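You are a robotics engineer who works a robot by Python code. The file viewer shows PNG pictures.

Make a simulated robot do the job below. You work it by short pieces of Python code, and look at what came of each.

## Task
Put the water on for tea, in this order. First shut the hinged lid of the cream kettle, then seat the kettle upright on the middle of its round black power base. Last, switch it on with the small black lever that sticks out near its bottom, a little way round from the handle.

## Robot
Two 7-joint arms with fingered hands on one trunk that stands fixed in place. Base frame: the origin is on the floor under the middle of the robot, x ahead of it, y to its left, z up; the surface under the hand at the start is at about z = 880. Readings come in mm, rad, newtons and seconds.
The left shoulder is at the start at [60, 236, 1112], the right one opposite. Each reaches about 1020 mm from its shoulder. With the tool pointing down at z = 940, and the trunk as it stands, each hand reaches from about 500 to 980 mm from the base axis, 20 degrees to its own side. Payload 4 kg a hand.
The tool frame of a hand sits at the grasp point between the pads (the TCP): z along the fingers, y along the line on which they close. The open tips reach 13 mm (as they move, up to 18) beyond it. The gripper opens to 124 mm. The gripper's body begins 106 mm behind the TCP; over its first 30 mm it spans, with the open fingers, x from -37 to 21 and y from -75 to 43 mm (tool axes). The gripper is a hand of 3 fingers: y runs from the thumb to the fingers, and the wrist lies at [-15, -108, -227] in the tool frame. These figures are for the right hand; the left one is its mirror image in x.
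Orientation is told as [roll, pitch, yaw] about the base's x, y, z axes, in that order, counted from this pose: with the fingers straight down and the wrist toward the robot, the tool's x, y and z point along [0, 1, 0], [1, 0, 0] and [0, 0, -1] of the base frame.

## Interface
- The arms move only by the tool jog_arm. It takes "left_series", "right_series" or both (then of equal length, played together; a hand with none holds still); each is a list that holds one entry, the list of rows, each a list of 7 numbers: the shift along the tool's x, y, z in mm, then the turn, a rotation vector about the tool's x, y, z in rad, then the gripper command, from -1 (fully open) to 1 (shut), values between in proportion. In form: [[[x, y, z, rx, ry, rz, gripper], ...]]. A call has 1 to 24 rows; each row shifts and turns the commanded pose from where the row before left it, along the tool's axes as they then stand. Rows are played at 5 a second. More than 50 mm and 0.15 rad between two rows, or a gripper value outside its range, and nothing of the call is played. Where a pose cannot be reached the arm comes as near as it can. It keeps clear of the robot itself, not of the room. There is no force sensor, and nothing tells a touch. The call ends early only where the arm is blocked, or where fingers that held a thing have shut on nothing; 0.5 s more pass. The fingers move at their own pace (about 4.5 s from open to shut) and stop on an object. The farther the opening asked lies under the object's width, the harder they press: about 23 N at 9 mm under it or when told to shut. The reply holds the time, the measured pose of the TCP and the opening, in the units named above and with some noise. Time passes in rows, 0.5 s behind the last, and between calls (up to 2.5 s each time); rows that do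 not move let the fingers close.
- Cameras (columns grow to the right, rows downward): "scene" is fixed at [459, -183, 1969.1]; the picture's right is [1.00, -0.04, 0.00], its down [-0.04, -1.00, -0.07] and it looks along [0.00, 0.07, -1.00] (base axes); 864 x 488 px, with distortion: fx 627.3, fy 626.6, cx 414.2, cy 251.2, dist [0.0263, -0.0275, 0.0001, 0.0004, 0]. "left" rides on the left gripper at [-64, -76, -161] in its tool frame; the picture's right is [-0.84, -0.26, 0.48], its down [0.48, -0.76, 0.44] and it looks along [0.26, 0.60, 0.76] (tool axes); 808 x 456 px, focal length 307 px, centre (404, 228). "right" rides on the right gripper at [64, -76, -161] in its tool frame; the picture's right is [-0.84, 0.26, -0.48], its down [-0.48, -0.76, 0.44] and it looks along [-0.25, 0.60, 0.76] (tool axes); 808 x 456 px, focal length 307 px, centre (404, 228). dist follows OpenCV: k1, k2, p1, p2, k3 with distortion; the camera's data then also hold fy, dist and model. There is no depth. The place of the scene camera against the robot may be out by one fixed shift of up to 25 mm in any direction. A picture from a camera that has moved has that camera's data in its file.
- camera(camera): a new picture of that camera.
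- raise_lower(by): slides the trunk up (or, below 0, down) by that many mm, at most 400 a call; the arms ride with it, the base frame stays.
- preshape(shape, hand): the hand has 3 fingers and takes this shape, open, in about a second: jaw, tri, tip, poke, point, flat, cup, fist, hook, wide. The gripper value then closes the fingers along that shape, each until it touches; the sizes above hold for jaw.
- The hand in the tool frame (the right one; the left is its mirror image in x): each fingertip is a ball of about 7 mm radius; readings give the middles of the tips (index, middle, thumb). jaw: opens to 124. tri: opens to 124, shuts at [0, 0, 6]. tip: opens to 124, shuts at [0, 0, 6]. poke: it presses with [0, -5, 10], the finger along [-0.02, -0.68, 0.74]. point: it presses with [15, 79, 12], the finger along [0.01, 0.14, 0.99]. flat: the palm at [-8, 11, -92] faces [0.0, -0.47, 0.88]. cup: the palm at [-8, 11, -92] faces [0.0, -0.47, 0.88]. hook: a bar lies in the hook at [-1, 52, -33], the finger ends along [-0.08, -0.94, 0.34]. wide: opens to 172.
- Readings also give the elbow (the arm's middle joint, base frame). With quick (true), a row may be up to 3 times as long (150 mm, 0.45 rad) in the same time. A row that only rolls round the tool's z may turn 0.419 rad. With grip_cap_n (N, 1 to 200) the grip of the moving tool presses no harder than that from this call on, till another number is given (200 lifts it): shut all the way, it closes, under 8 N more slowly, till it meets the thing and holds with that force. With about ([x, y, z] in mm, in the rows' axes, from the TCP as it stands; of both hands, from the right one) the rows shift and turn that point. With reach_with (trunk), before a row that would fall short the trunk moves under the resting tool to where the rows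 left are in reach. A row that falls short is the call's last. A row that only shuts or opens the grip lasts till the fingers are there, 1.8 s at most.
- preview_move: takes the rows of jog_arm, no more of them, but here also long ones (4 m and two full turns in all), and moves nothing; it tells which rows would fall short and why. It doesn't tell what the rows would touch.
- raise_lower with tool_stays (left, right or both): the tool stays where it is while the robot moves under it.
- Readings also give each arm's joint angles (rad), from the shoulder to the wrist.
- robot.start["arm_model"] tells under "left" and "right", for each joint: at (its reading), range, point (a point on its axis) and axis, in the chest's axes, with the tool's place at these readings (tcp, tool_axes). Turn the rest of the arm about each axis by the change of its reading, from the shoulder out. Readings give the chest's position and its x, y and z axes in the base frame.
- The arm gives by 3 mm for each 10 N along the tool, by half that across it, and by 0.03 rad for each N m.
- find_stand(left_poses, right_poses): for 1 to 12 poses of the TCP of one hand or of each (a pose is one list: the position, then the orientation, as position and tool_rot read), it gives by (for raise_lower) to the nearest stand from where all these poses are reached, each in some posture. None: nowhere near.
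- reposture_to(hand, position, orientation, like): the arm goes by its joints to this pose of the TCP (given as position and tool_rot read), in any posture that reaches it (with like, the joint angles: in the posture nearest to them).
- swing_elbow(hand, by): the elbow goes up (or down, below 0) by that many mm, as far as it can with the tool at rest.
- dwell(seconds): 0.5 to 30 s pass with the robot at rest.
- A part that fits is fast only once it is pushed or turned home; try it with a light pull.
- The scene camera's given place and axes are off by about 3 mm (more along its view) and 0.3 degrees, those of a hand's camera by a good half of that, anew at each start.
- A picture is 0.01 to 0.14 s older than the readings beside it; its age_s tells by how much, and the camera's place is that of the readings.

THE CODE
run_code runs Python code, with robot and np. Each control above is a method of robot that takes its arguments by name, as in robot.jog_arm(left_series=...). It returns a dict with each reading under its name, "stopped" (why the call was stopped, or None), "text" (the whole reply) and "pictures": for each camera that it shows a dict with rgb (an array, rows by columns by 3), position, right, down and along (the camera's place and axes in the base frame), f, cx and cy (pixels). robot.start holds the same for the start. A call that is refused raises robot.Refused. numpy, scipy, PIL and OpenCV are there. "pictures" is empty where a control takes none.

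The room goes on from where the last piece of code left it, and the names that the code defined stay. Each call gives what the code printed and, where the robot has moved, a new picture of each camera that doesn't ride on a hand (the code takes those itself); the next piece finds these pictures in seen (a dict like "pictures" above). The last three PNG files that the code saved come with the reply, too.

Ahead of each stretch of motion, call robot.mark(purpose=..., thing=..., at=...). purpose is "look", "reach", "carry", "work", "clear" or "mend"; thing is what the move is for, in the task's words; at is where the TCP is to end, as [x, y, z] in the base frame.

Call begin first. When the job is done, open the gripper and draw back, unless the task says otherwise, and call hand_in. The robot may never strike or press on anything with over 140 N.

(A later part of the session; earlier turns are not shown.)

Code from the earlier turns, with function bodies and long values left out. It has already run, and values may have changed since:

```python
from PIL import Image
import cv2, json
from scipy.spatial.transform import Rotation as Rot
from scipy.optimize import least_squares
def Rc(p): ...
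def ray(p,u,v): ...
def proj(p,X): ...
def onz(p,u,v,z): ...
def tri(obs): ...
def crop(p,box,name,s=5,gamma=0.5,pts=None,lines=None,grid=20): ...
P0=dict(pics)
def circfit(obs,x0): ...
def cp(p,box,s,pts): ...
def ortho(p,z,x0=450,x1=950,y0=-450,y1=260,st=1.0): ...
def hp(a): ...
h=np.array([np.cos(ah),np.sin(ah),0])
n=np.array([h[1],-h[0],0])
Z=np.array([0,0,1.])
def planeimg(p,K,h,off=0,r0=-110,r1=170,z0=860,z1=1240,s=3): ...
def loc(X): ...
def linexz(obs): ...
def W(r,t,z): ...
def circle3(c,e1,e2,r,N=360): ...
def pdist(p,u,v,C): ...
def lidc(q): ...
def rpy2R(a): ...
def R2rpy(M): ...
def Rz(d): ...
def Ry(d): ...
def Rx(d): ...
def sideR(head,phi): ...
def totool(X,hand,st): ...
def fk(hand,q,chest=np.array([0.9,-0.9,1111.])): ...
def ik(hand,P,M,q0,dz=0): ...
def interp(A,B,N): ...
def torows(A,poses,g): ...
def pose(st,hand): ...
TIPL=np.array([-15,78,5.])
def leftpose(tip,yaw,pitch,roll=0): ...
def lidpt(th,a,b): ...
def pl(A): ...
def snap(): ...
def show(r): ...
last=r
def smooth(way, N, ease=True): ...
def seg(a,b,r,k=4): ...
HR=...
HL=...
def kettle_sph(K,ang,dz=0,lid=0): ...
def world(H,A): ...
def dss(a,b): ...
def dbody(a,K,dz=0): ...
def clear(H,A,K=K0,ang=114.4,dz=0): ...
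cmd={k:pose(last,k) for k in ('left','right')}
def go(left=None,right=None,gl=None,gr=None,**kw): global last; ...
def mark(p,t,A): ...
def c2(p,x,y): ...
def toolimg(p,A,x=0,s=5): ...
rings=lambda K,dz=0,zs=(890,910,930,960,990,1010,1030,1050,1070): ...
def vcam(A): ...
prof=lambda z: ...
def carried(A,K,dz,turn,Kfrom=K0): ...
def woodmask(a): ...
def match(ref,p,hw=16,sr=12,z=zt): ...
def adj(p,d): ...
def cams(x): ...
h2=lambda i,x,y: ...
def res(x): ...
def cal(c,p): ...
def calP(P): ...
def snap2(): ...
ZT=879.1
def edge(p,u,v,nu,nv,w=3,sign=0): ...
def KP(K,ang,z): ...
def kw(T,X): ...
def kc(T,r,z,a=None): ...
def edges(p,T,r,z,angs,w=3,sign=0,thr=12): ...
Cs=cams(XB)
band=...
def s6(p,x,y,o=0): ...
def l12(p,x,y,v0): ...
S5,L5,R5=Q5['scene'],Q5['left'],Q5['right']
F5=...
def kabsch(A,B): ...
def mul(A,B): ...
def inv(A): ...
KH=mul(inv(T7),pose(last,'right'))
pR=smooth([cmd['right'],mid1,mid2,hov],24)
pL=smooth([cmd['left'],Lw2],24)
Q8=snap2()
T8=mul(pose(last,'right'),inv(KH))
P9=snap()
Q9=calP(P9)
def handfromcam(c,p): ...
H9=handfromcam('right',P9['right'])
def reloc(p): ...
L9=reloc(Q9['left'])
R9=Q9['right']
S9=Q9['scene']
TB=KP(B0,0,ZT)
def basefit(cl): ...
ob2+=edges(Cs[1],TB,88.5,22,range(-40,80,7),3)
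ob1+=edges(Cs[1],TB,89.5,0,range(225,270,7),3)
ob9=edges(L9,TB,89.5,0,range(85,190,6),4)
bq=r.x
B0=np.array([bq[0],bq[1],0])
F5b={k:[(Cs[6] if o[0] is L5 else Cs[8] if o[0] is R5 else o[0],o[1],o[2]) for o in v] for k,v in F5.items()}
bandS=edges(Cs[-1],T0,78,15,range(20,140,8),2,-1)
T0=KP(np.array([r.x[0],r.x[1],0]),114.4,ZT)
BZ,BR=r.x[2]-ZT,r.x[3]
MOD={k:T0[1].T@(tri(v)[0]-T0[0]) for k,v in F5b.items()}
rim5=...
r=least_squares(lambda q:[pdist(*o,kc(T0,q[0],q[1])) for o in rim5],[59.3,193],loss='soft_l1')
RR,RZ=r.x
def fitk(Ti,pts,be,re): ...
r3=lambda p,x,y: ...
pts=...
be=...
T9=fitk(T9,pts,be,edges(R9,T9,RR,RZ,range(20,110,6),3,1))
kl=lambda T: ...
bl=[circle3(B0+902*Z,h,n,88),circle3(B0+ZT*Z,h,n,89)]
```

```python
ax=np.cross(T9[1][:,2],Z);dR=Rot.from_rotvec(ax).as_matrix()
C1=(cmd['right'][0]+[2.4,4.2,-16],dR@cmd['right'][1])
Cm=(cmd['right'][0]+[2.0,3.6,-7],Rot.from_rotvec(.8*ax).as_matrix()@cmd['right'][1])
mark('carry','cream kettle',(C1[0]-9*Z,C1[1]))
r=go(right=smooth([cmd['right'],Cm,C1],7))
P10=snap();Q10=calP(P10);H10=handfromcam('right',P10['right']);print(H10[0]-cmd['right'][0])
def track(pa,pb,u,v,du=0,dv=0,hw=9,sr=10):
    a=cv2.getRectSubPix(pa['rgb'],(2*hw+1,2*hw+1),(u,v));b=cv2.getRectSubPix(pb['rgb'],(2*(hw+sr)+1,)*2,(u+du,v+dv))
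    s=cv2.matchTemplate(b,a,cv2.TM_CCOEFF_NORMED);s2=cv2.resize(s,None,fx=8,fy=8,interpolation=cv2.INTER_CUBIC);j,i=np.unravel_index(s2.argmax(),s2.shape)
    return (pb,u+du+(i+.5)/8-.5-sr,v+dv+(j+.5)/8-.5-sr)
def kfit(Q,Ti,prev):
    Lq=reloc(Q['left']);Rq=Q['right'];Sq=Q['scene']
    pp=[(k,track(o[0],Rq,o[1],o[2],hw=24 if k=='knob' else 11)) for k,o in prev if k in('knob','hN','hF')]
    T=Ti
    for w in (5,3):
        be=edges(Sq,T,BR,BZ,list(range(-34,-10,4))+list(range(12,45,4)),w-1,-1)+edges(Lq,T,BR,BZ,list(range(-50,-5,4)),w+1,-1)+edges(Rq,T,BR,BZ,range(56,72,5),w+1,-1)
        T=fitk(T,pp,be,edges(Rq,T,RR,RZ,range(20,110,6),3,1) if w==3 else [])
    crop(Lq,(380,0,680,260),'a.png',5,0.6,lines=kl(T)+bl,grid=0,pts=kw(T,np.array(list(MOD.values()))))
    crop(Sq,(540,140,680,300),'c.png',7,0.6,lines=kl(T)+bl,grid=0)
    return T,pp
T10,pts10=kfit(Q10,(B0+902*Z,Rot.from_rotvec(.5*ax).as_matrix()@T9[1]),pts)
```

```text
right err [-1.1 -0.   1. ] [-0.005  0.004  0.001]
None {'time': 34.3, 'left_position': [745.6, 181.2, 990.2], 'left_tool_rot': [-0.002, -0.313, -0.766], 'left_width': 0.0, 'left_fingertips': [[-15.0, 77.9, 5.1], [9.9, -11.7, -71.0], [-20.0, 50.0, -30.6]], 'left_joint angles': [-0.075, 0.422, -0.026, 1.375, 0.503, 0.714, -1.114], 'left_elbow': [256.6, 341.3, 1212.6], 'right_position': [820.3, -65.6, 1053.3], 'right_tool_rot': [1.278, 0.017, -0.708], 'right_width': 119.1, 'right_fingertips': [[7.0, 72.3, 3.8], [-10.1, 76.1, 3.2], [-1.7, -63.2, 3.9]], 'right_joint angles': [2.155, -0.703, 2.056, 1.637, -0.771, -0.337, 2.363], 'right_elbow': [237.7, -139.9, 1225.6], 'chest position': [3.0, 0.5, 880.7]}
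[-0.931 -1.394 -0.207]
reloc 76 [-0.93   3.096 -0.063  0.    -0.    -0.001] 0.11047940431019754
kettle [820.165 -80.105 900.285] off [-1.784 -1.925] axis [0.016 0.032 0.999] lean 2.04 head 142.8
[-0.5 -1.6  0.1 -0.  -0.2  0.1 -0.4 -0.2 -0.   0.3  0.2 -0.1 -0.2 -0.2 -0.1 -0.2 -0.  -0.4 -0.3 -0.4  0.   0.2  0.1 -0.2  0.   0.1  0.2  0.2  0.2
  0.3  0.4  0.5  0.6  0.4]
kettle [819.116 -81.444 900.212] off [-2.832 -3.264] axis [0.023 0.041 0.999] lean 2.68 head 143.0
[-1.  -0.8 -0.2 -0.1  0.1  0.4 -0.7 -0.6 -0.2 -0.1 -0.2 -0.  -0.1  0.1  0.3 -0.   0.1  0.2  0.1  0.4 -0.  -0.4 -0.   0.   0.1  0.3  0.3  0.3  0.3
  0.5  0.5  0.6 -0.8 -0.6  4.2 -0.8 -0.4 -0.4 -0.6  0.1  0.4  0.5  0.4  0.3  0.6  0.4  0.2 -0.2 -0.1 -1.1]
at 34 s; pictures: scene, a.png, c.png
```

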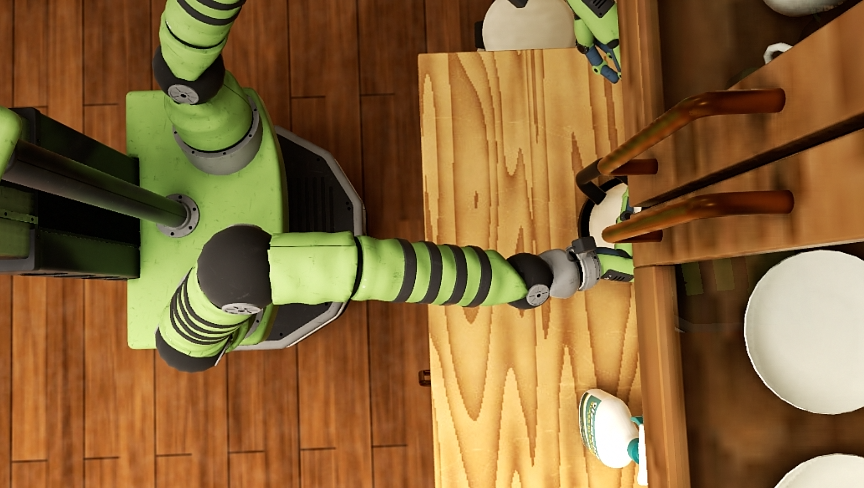

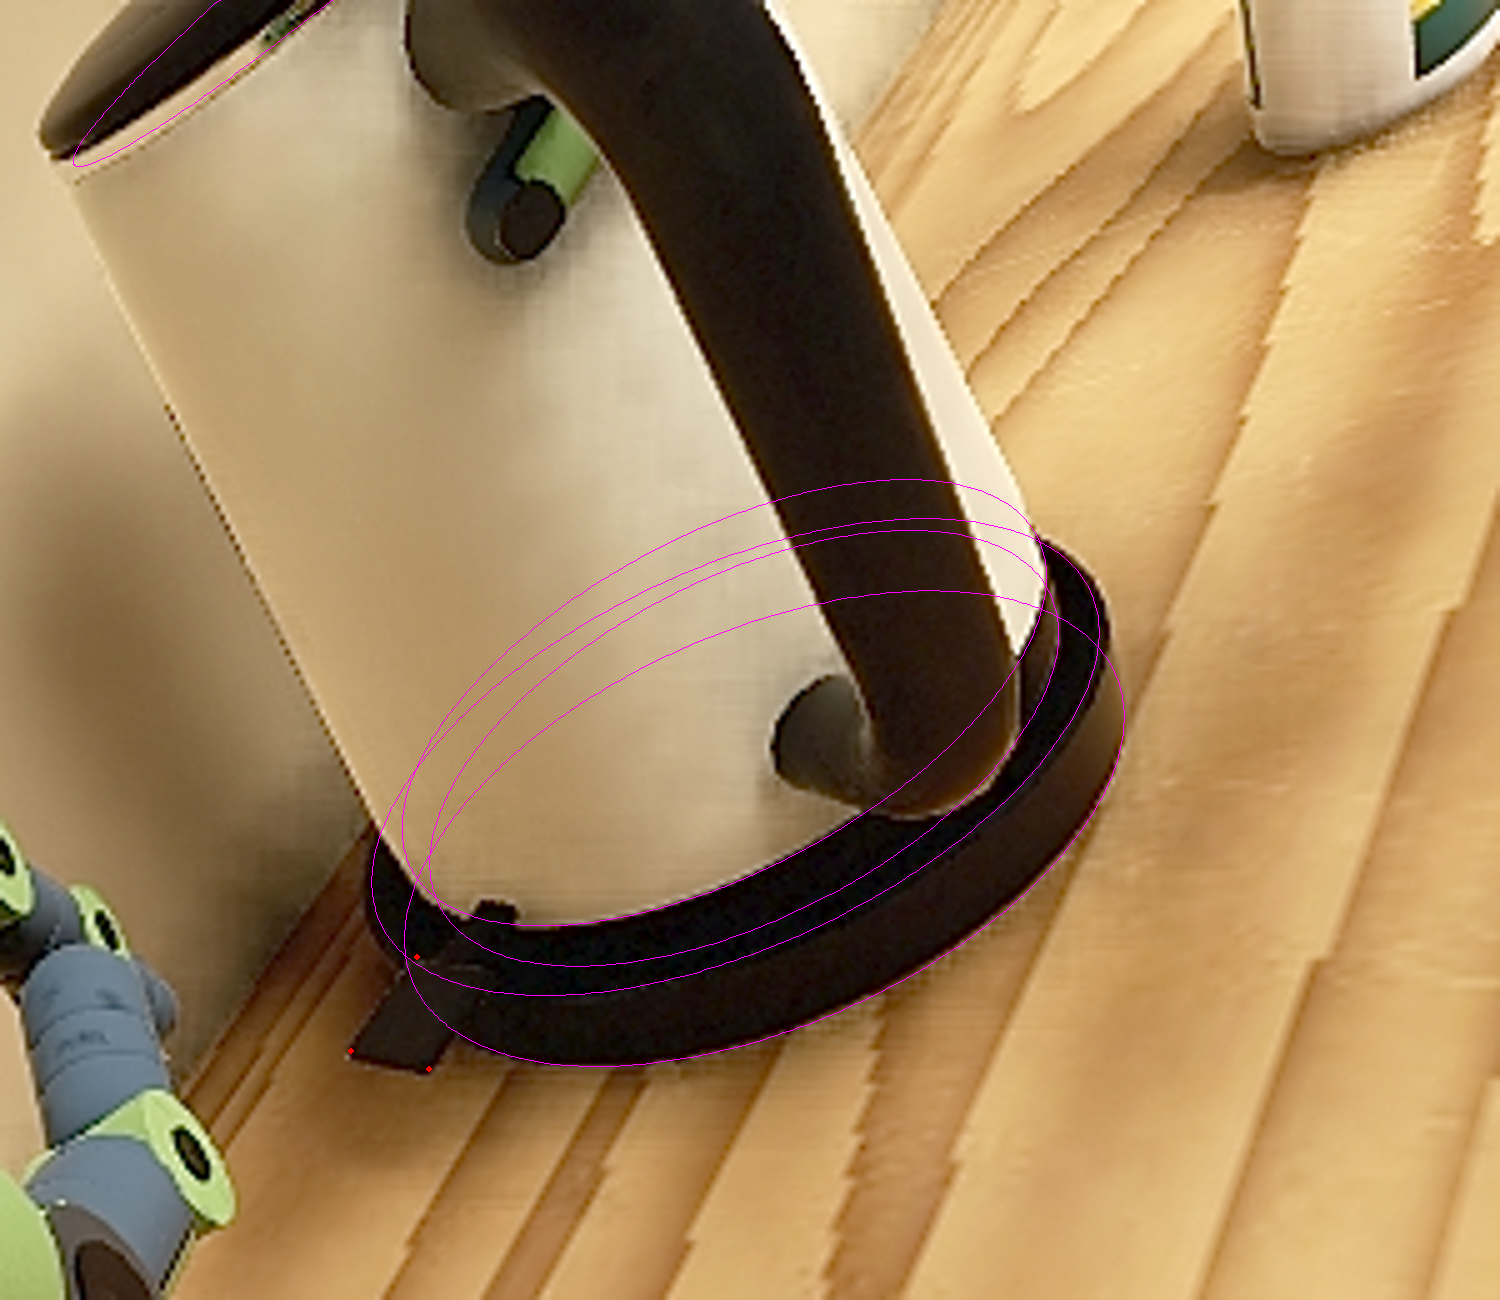

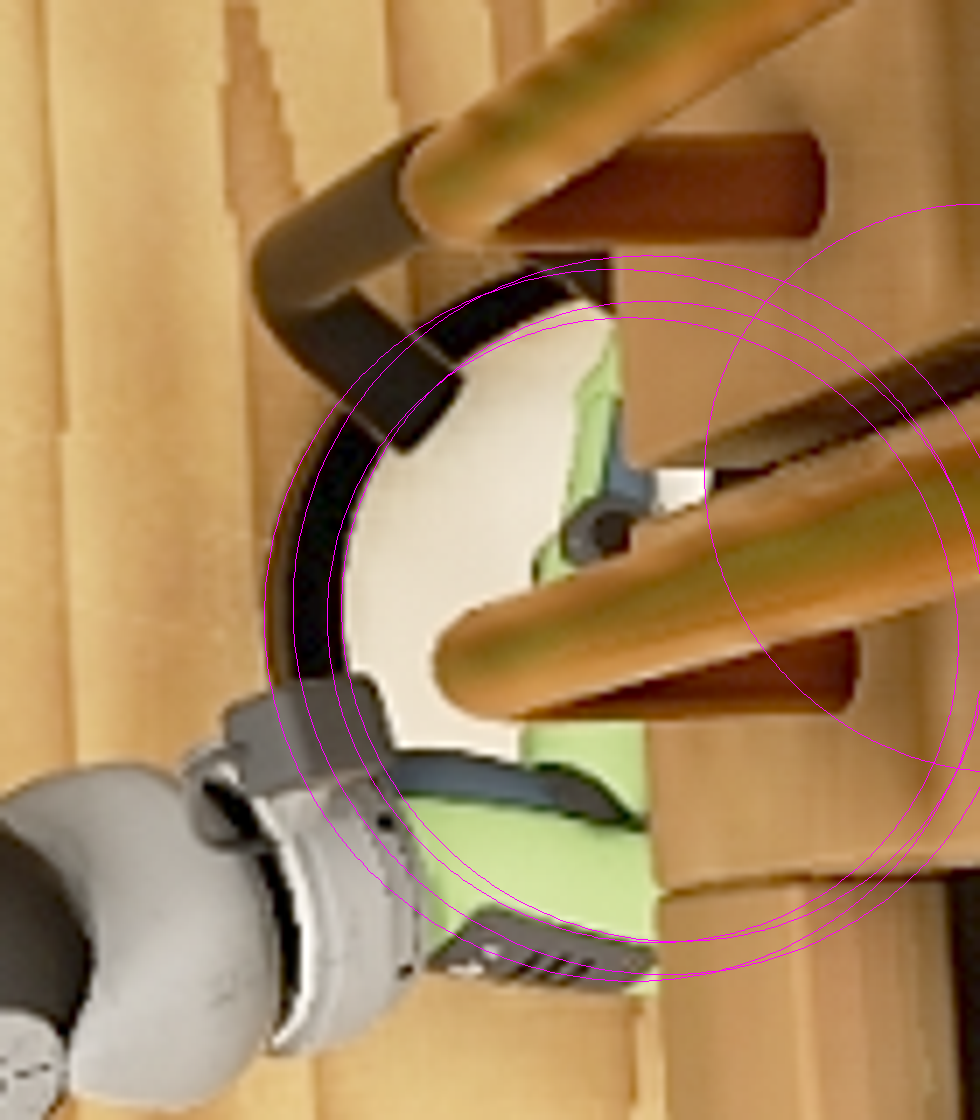

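```python
c0=cmd['right'];C1=(c0[0]+[2,2,-2.5],c0[1]);C2=(c0[0]+[0,-1.8,-9],c0[1])
mark('carry','cream kettle',C2)
r=go(right=smooth([c0,C1,C2],6))
P11=snap();Q11=calP(P11);H11=handfromcam('right',P11['right']);print(H11[0]-cmd['right'][0])
T11,pts11=kfit(Q11,KP(B0,143,895),pts10)
```

```text
right err [-0.2 -0.1  5.6] [-0.008 -0.004  0.002]
None {'time': 36.4, 'left_position': [745.2, 181.0, 990.2], 'left_tool_rot': [-0.002, -0.313, -0.766], 'left_width': 0.0, 'left_fingertips': [[-15.0, 77.9, 5.1], [9.9, -11.7, -71.0], [-20.0, 50.0, -30.6]], 'left_joint angles': [-0.073, 0.424, -0.026, 1.377, 0.504, 0.712, -1.117], 'left_elbow': [259.6, 343.2, 1213.0], 'right_position': [821.2, -67.5, 1048.9], 'right_tool_rot': [1.28, 0.009, -0.707], 'right_width': 118.3, 'right_fingertips': [[7.6, 72.3, 4.9], [-9.1, 75.5, 3.4], [1.3, -64.6, 3.1]], 'right_joint angles': [2.154, -0.724, 2.039, 1.649, -0.74, -0.368, 2.346], 'right_elbow': [241.4, -133.0, 1227.2], 'chest position': [1.9, -0.4, 881.3]}
[-0.873 -0.571  3.174]
reloc 76 [-0.983  3.021 -0.048  0.    -0.    -0.001] 0.1327820052675861
kettle [823.208 -75.398 896.285] off [1.26  2.782] axis [-0.002  0.     1.   ] lean 0.14 head 142.0
[-0.5 -0.7 -0.2  0.   0.4 -0.  -0.9 -0.6 -0.6 -0.6  2.6  3.3 -0.1 -0.2  0.2  0.4  0.   0.1 -0.   0.6  0.2 -0.1 -0.4 -0.1 -0.1 -0.1  0.1  0.1  0.2
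  0.3  0.5  0.4  0.5 -0.1 -0.2 -0.2]
kettle [823.033 -74.875 896.331] off [1.085 3.305] axis [-0.002 -0.002  1.   ] lean 0.19 head 142.2
[-0.4 -0.7 -0.1 -0.   0.2  0.1 -0.5 -0.3 -0.3 -0.2 -0.3  2.1 -0.  -0.  -0.   0.3  0.1  0.2  0.2  0.2  0.5 -0.7  0.  -0.4 -0.1 -0.1  0.   0.2  0.2
  0.3  0.5  0.6  0.5 -0.4 -0.4  0.1  0.4 -0.7 -0.3 -0.7  0.2  0.1  0.3  0.2  0.4  0.4  0.5  0.3  0.1 -0.2 -0.9 -0.9]
at 36 s; pictures: scene, a.png, c.png
```

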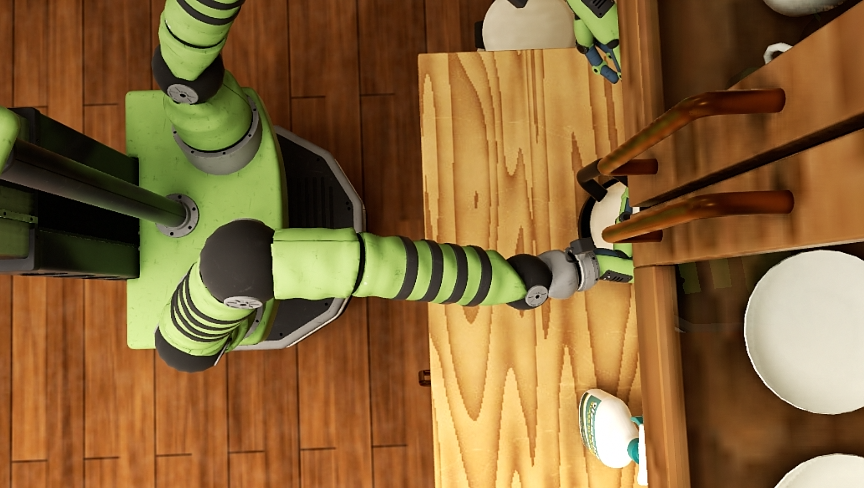

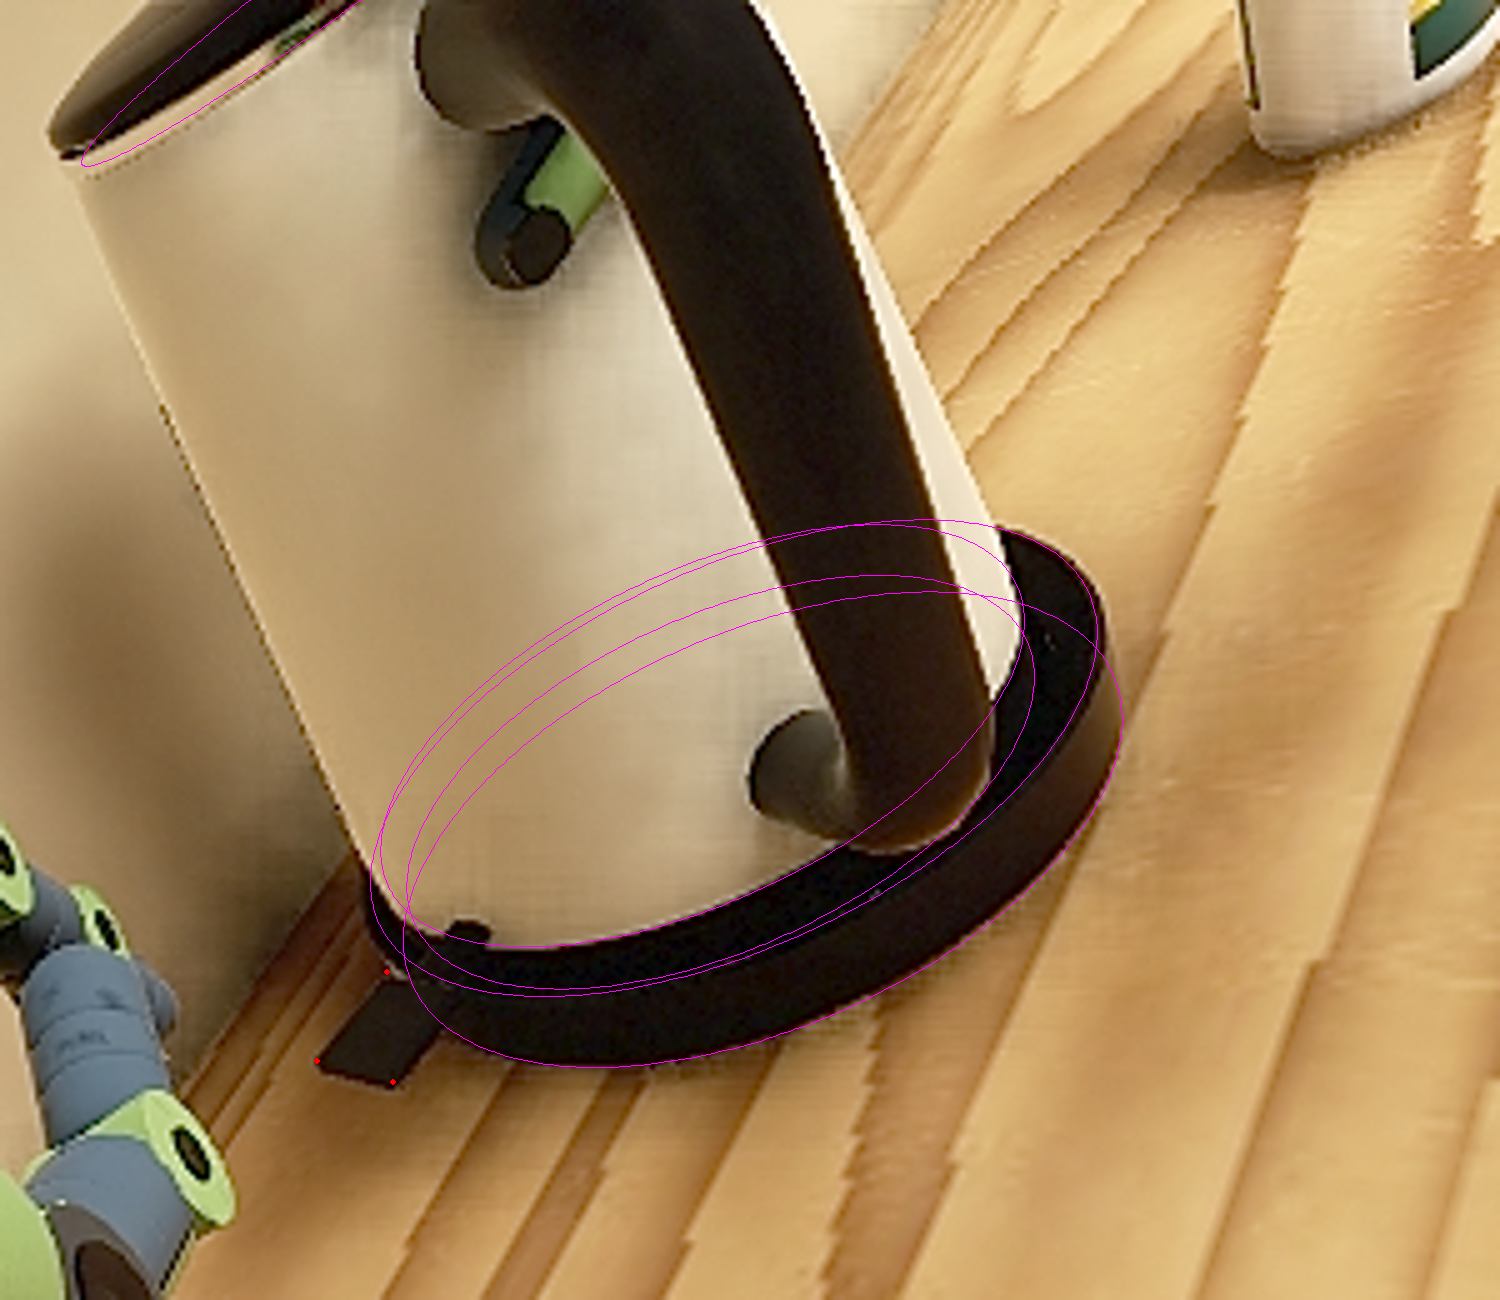

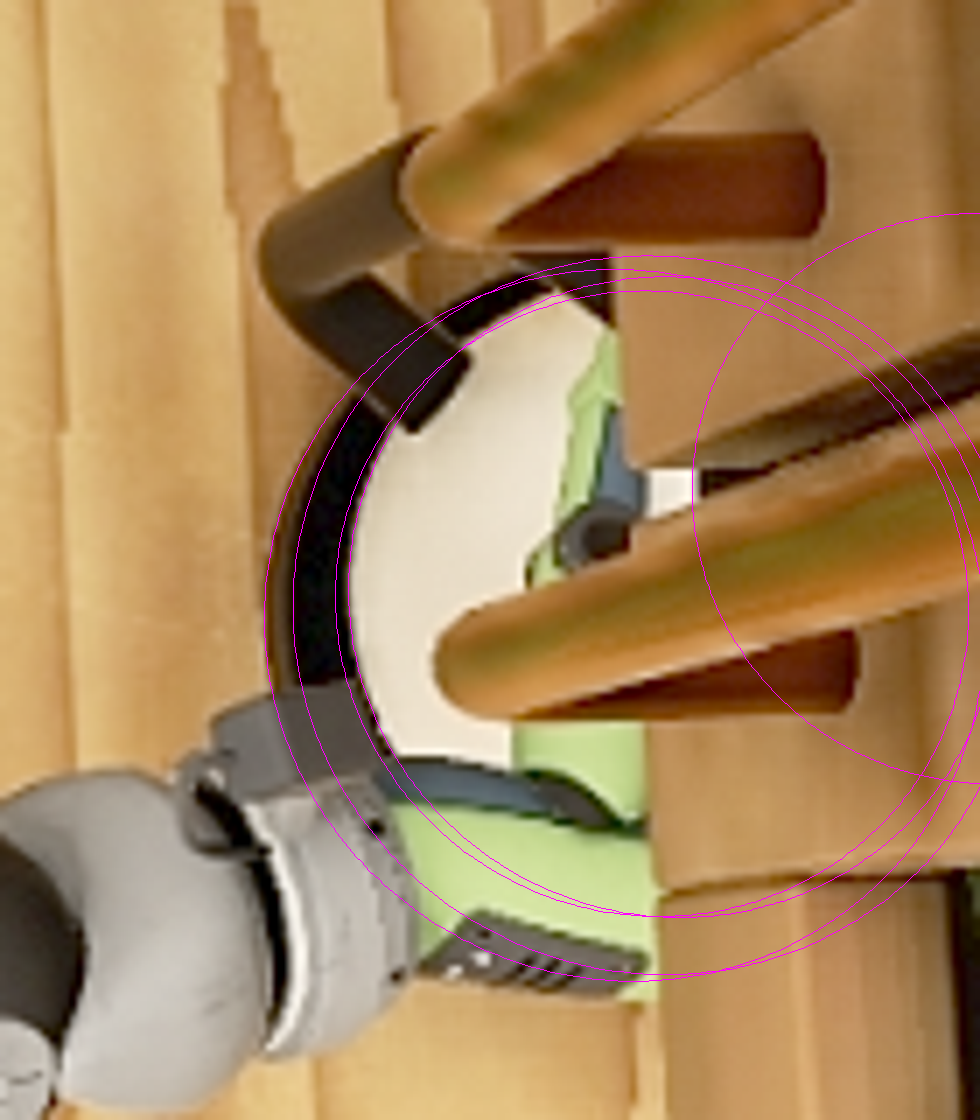

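```python
print('hand in kettle frame',mul(inv(T11),H11)[0])
LV=kw(T11,(MOD['lvB']+MOD['lvC'])/2)[0];rad=(LV-T11[0])*[1,1,0];print(LV,np.linalg.norm(rad));rad/=np.linalg.norm(rad)
print('nozzle',tri([c2(Cs[0],1417,108),c2(Cs[4],870,135),c2(Cs[7],596,240)]))
c0=cmd['right'];O=(c0[0]+[-.5,-.5,2],c0[1])
Rb=(O[0]-60*O[1][:,2],O[1]);Rend=(np.array([680,-150,1095.]),Rz(-8)@O[1])
pR=interp(c0,O,2)+[O]*4+smooth([O,Rb,Rend],16)
Lh=leftpose(LV+2*rad+(7+16)*Z,-44,-6)
pL=[cmd['left']]*8+smooth([cmd['left'],leftpose(LV+8*rad+[-5,0,45],-44,-9),Lh],14)
for a,b in list(zip(pL,pR))[5::2]: print(clear(HL,a,T11[0],142.2,11),clear(HR,b,T11[0],142.2,11),round(dss(world(HL,a),world(HR,b))),round(dss(world(HR,b),np.array([[745,-355,1135,20.]]))))
print(robot.preview_move(left_series=[torows(cmd['left'],pL,-1)],right_series=[torows(cmd['right'],pR,-.85)])['text'])
```

```text
hand in kettle frame [  6.185  -4.444 150.174]
[839.313  35.901 919.145] 111.96604209729912
nozzle (array([ 744.064, -345.735, 1139.213]), [2.2, 0.6, 1.6])
[116, 112, 226, 114] [3, 1, 10, 139] 128 151
[116, 112, 226, 114] [10, 3, 15, 142] 141 143
[105, 107, 214, 113] [22, 18, 29, 148] 155 129
[86, 100, 197, 108] [32, 39, 49, 156] 170 110
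[67, 91, 181, 99] [45, 62, 73, 164] 183 97
[50, 85, 171, 85] [62, 86, 101, 172] 200 90
[39, 83, 163, 71] [81, 107, 128, 179] 193 80
[32, 84, 159, 57] [96, 123, 150, 185] 189 80
[29, 83, 160, 46] [105, 132, 163, 188] 188 85
every row is in reach
left fingertips at the last pose, as now bent (base frame): [[839.0, 39.0, 943.0], [786.0, 125.0, 1009.0], [813.0, 57.0, 976.0]]
right fingertips at the last pose, as now bent (base frame): [[732.0, -201.0, 1102.0], [729.0, -207.0, 1086.0], [639.0, -101.0, 1098.0]]
at 36 s; pictures: scene
```

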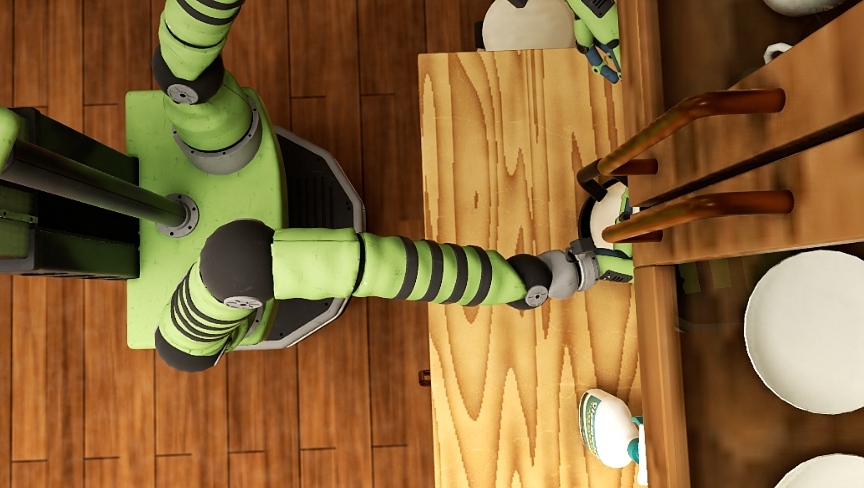

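```python
O=c0;zb=O[1][:,2]*[1,1,0];zb/=np.linalg.norm(zb)
mark('clear','cream kettle',Rend)
r=go(right=[O],gr=-.86)
if r['right_width']>150:
    pR=smooth([O,(O[0]-32*zb+1*Z,O[1]),(O[0]-65*zb+10*Z,O[1]),Rend],17)
    pL=[cmd['left']]*3+smooth([cmd['left'],leftpose(LV+8*rad+[-5,0,45],-44,-9),Lh],14)
    r=go(pL,pR)
P12=snap();Q12=calP(P12);L12=reloc(Q12['left'])
lv=lambda T:kw(T,np.array([MOD['lvA'],MOD['lvB'],MOD['lvB']+MOD['lvC']-MOD['lvA'],MOD['lvC'],MOD['lvA']]))
tipw=kw(handfromcam('left',P12['left']),TIPL)[0];print(tipw,LV)
crop(L12,(300,0,680,320),'a.png',4,0.55,lines=kl(T11)+bl+[lv(T11)],grid=20,pts=[tipw,tipw-23*Z])
crop(Q12['right'],(0,0,808,456),'b.png',2,0.6,lines=kl(T11)+bl,grid=0)
crop(Q12['scene'],(540,140,680,300),'c.png',7,0.6,lines=kl(T11)+bl,grid=0)
```

```text
right err [-1.1 -0.   5.4] [-0.009 -0.003  0.002]
None {'time': 38.3, 'left_position': [745.2, 180.7, 990.3], 'left_tool_rot': [-0.002, -0.313, -0.766], 'left_width': 0.0, 'left_fingertips': [[-15.0, 77.9, 5.1], [9.9, -11.7, -71.0], [-20.0, 50.0, -30.6]], 'left_joint angles': [-0.075, 0.424, -0.026, 1.375, 0.503, 0.714, -1.115], 'left_elbow': [256.9, 341.6, 1213.4], 'right_position': [820.3, -67.4, 1048.7], 'right_tool_rot': [1.279, 0.009, -0.707], 'right_width': 160.0, 'right_fingertips': [[7.8, 86.8, -7.0], [-9.2, 87.6, -7.1], [0.9, -87.7, -9.8]], 'right_joint angles': [2.155, -0.723, 2.042, 1.648, -0.745, -0.363, 2.347], 'right_elbow': [242.1, -135.8, 1221.1], 'chest position': [2.6, 0.0, 880.9]}
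left err [-1.2 -0.4 -0.2] [-0.006 -0.005 -0.   ]
right err [-1.3 -0.9  1.8] [-0.001  0.     0.003]
None {'time': 42.1, 'left_position': [792.6, 102.5, 938.8], 'left_tool_rot': [-0.001, -0.113, -0.768], 'left_width': 0.0, 'left_fingertips': [[-15.0, 77.9, 5.1], [9.9, -11.7, -71.0], [-20.0, 50.0, -30.6]], 'left_joint angles': [-0.271, 0.705, -0.161, 1.063, 0.29, 0.843, -0.824], 'left_elbow': [339.7, 265.4, 1165.7], 'right_position': [678.7, -150.9, 1096.8], 'right_tool_rot': [1.283, 0.017, -0.846], 'right_width': 159.6, 'right_fingertips': [[7.8, 86.8, -7.0], [-9.2, 87.6, -7.1], [-0.8, -86.8, -9.7]], 'right_joint angles': [1.529, -0.518, 1.464, 2.059, -0.616, -0.293, 2.138], 'right_elbow': [91.9, -170.9, 1277.2], 'chest position': [2.4, -0.4, 881.4]}
reloc 42 [-1.074  1.413 -0.289 -0.001  0.002  0.001] 0.22589388897273466
[839.537  35.989 943.106] [839.313  35.901 919.145]
at 42 s; pictures: scene, a.png, b.png, c.png
```

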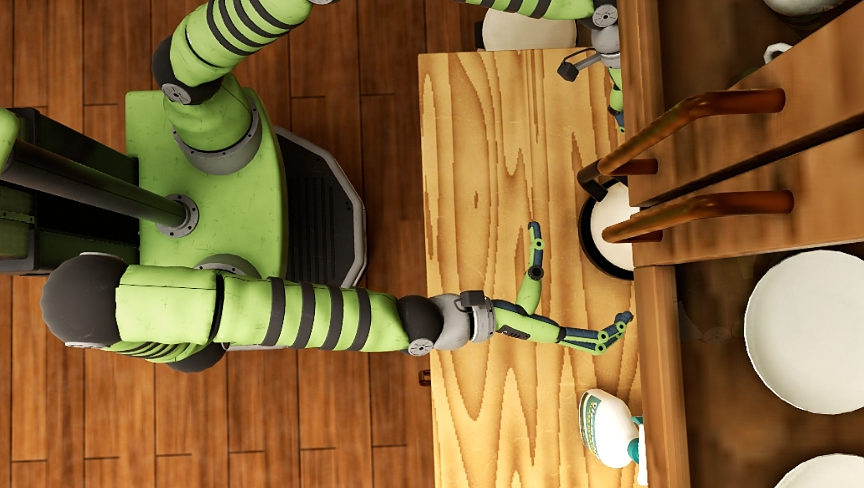

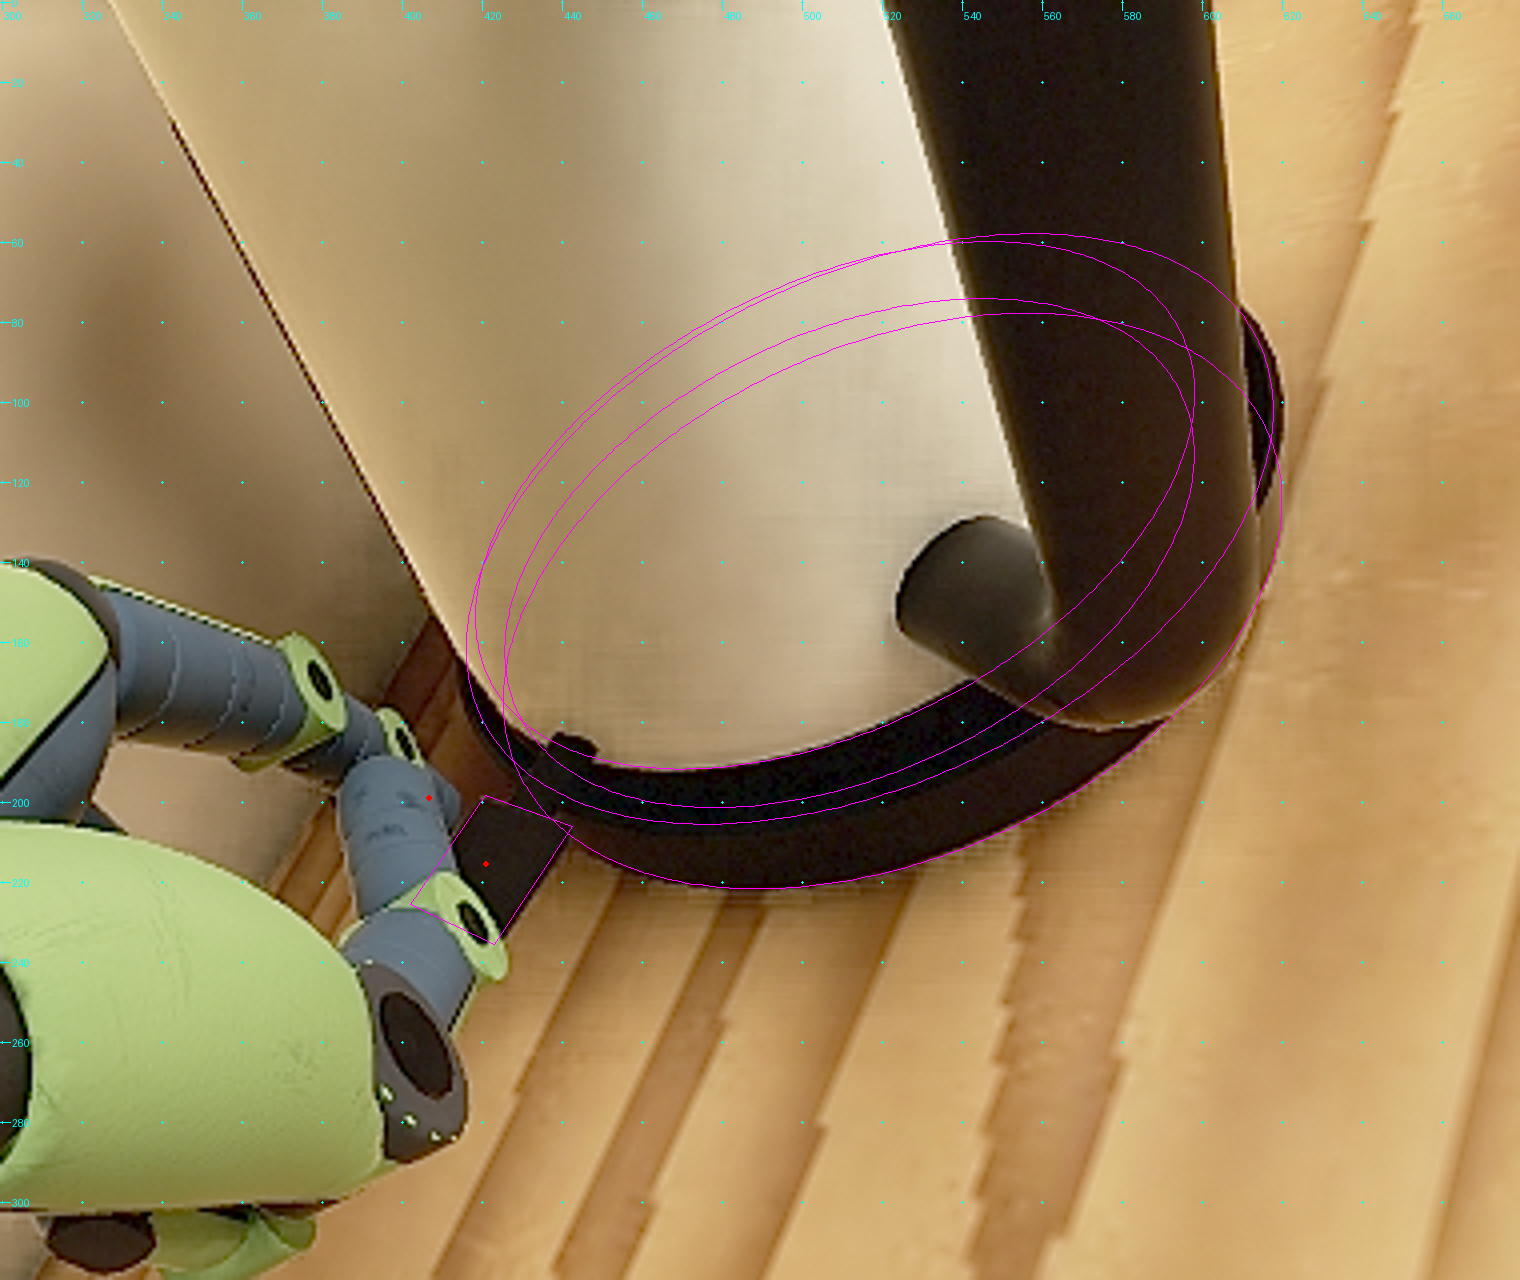

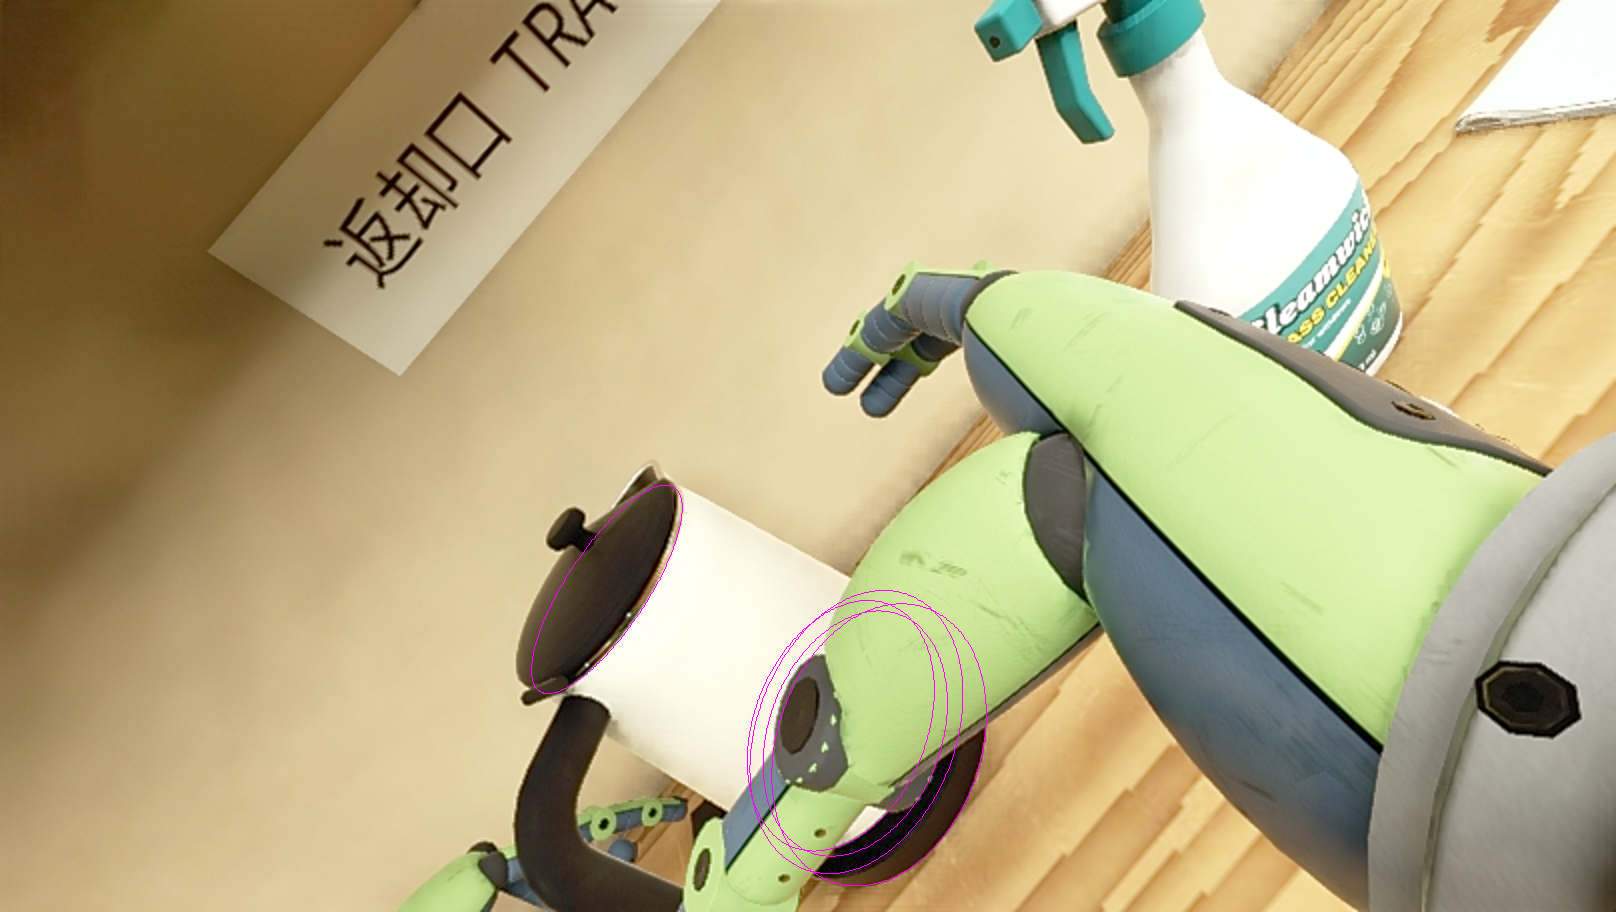

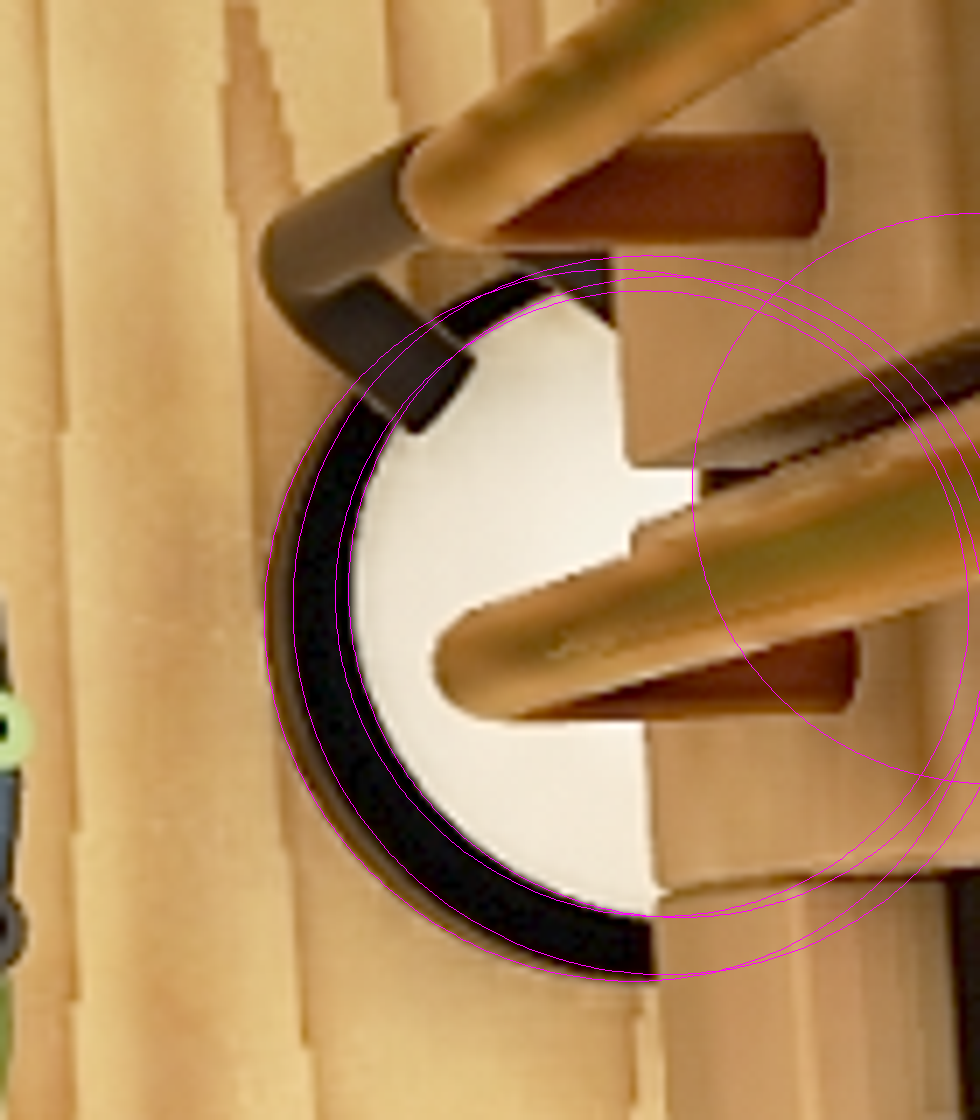

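```python
c0=cmd['left'];D=(c0[0]+[0.5,1.5,-25],c0[1]);mark('work','small black lever',D)
r=go(smooth([c0,D],7))
P13=snap();Q13=calP(P13);L13=reloc(Q13['left'])
tipw=kw(handfromcam('left',P13['left']),TIPL)[0];print(tipw,kw(D,TIPL))
def pair(ps,box,name,s,g=0.5,**k):
    ims=[]
    for p in ps: crop(p,box,'/tmp/t.png',s,g,**k);ims.append(np.array(Image.open('/tmp/t.png')))
    Image.fromarray(np.hstack(ims)).save(name)
pair([L12,L13],(385,160,475,255),'a.png',9,lines=[lv(T11)]+kl(T11)[:1],grid=0)
pair([Q12['right'],Q13['right']],(310,380,380,440),'b.png',11,lines=[lv(T11)],grid=0)
crop(L13,(0,0,808,456),'c.png',2,0.7,grid=0)
```

```text
left err [-0.9  0.3 -0.2] [-0.008 -0.004 -0.   ]
None {'time': 43.9, 'left_position': [793.4, 104.7, 913.8], 'left_tool_rot': [-0.003, -0.113, -0.768], 'left_width': 0.0, 'left_fingertips': [[-15.0, 77.9, 5.1], [9.9, -11.7, -71.0], [-20.0, 50.0, -30.6]], 'left_joint angles': [-0.248, 0.709, -0.145, 1.119, 0.302, 0.785, -0.855], 'left_elbow': [342.0, 269.7, 1163.1], 'right_position': [678.2, -150.4, 1096.5], 'right_tool_rot': [1.283, 0.017, -0.846], 'right_width': 159.6, 'right_fingertips': [[7.8, 86.8, -7.0], [-9.2, 87.6, -7.1], [-0.8, -86.8, -9.7]], 'right_joint angles': [1.529, -0.517, 1.464, 2.058, -0.618, -0.291, 2.138], 'right_elbow': [92.7, -172.0, 1274.3], 'chest position': [2.4, -0.4, 881.3]}
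reloc 30 [-0.603  2.185  0.515  0.     0.     0.001] 0.18888756851322341
[839.707  37.53  918.565] [[840.104  39.38  917.145]]
at 44 s; pictures: scene, t.png, b.png, c.png
```

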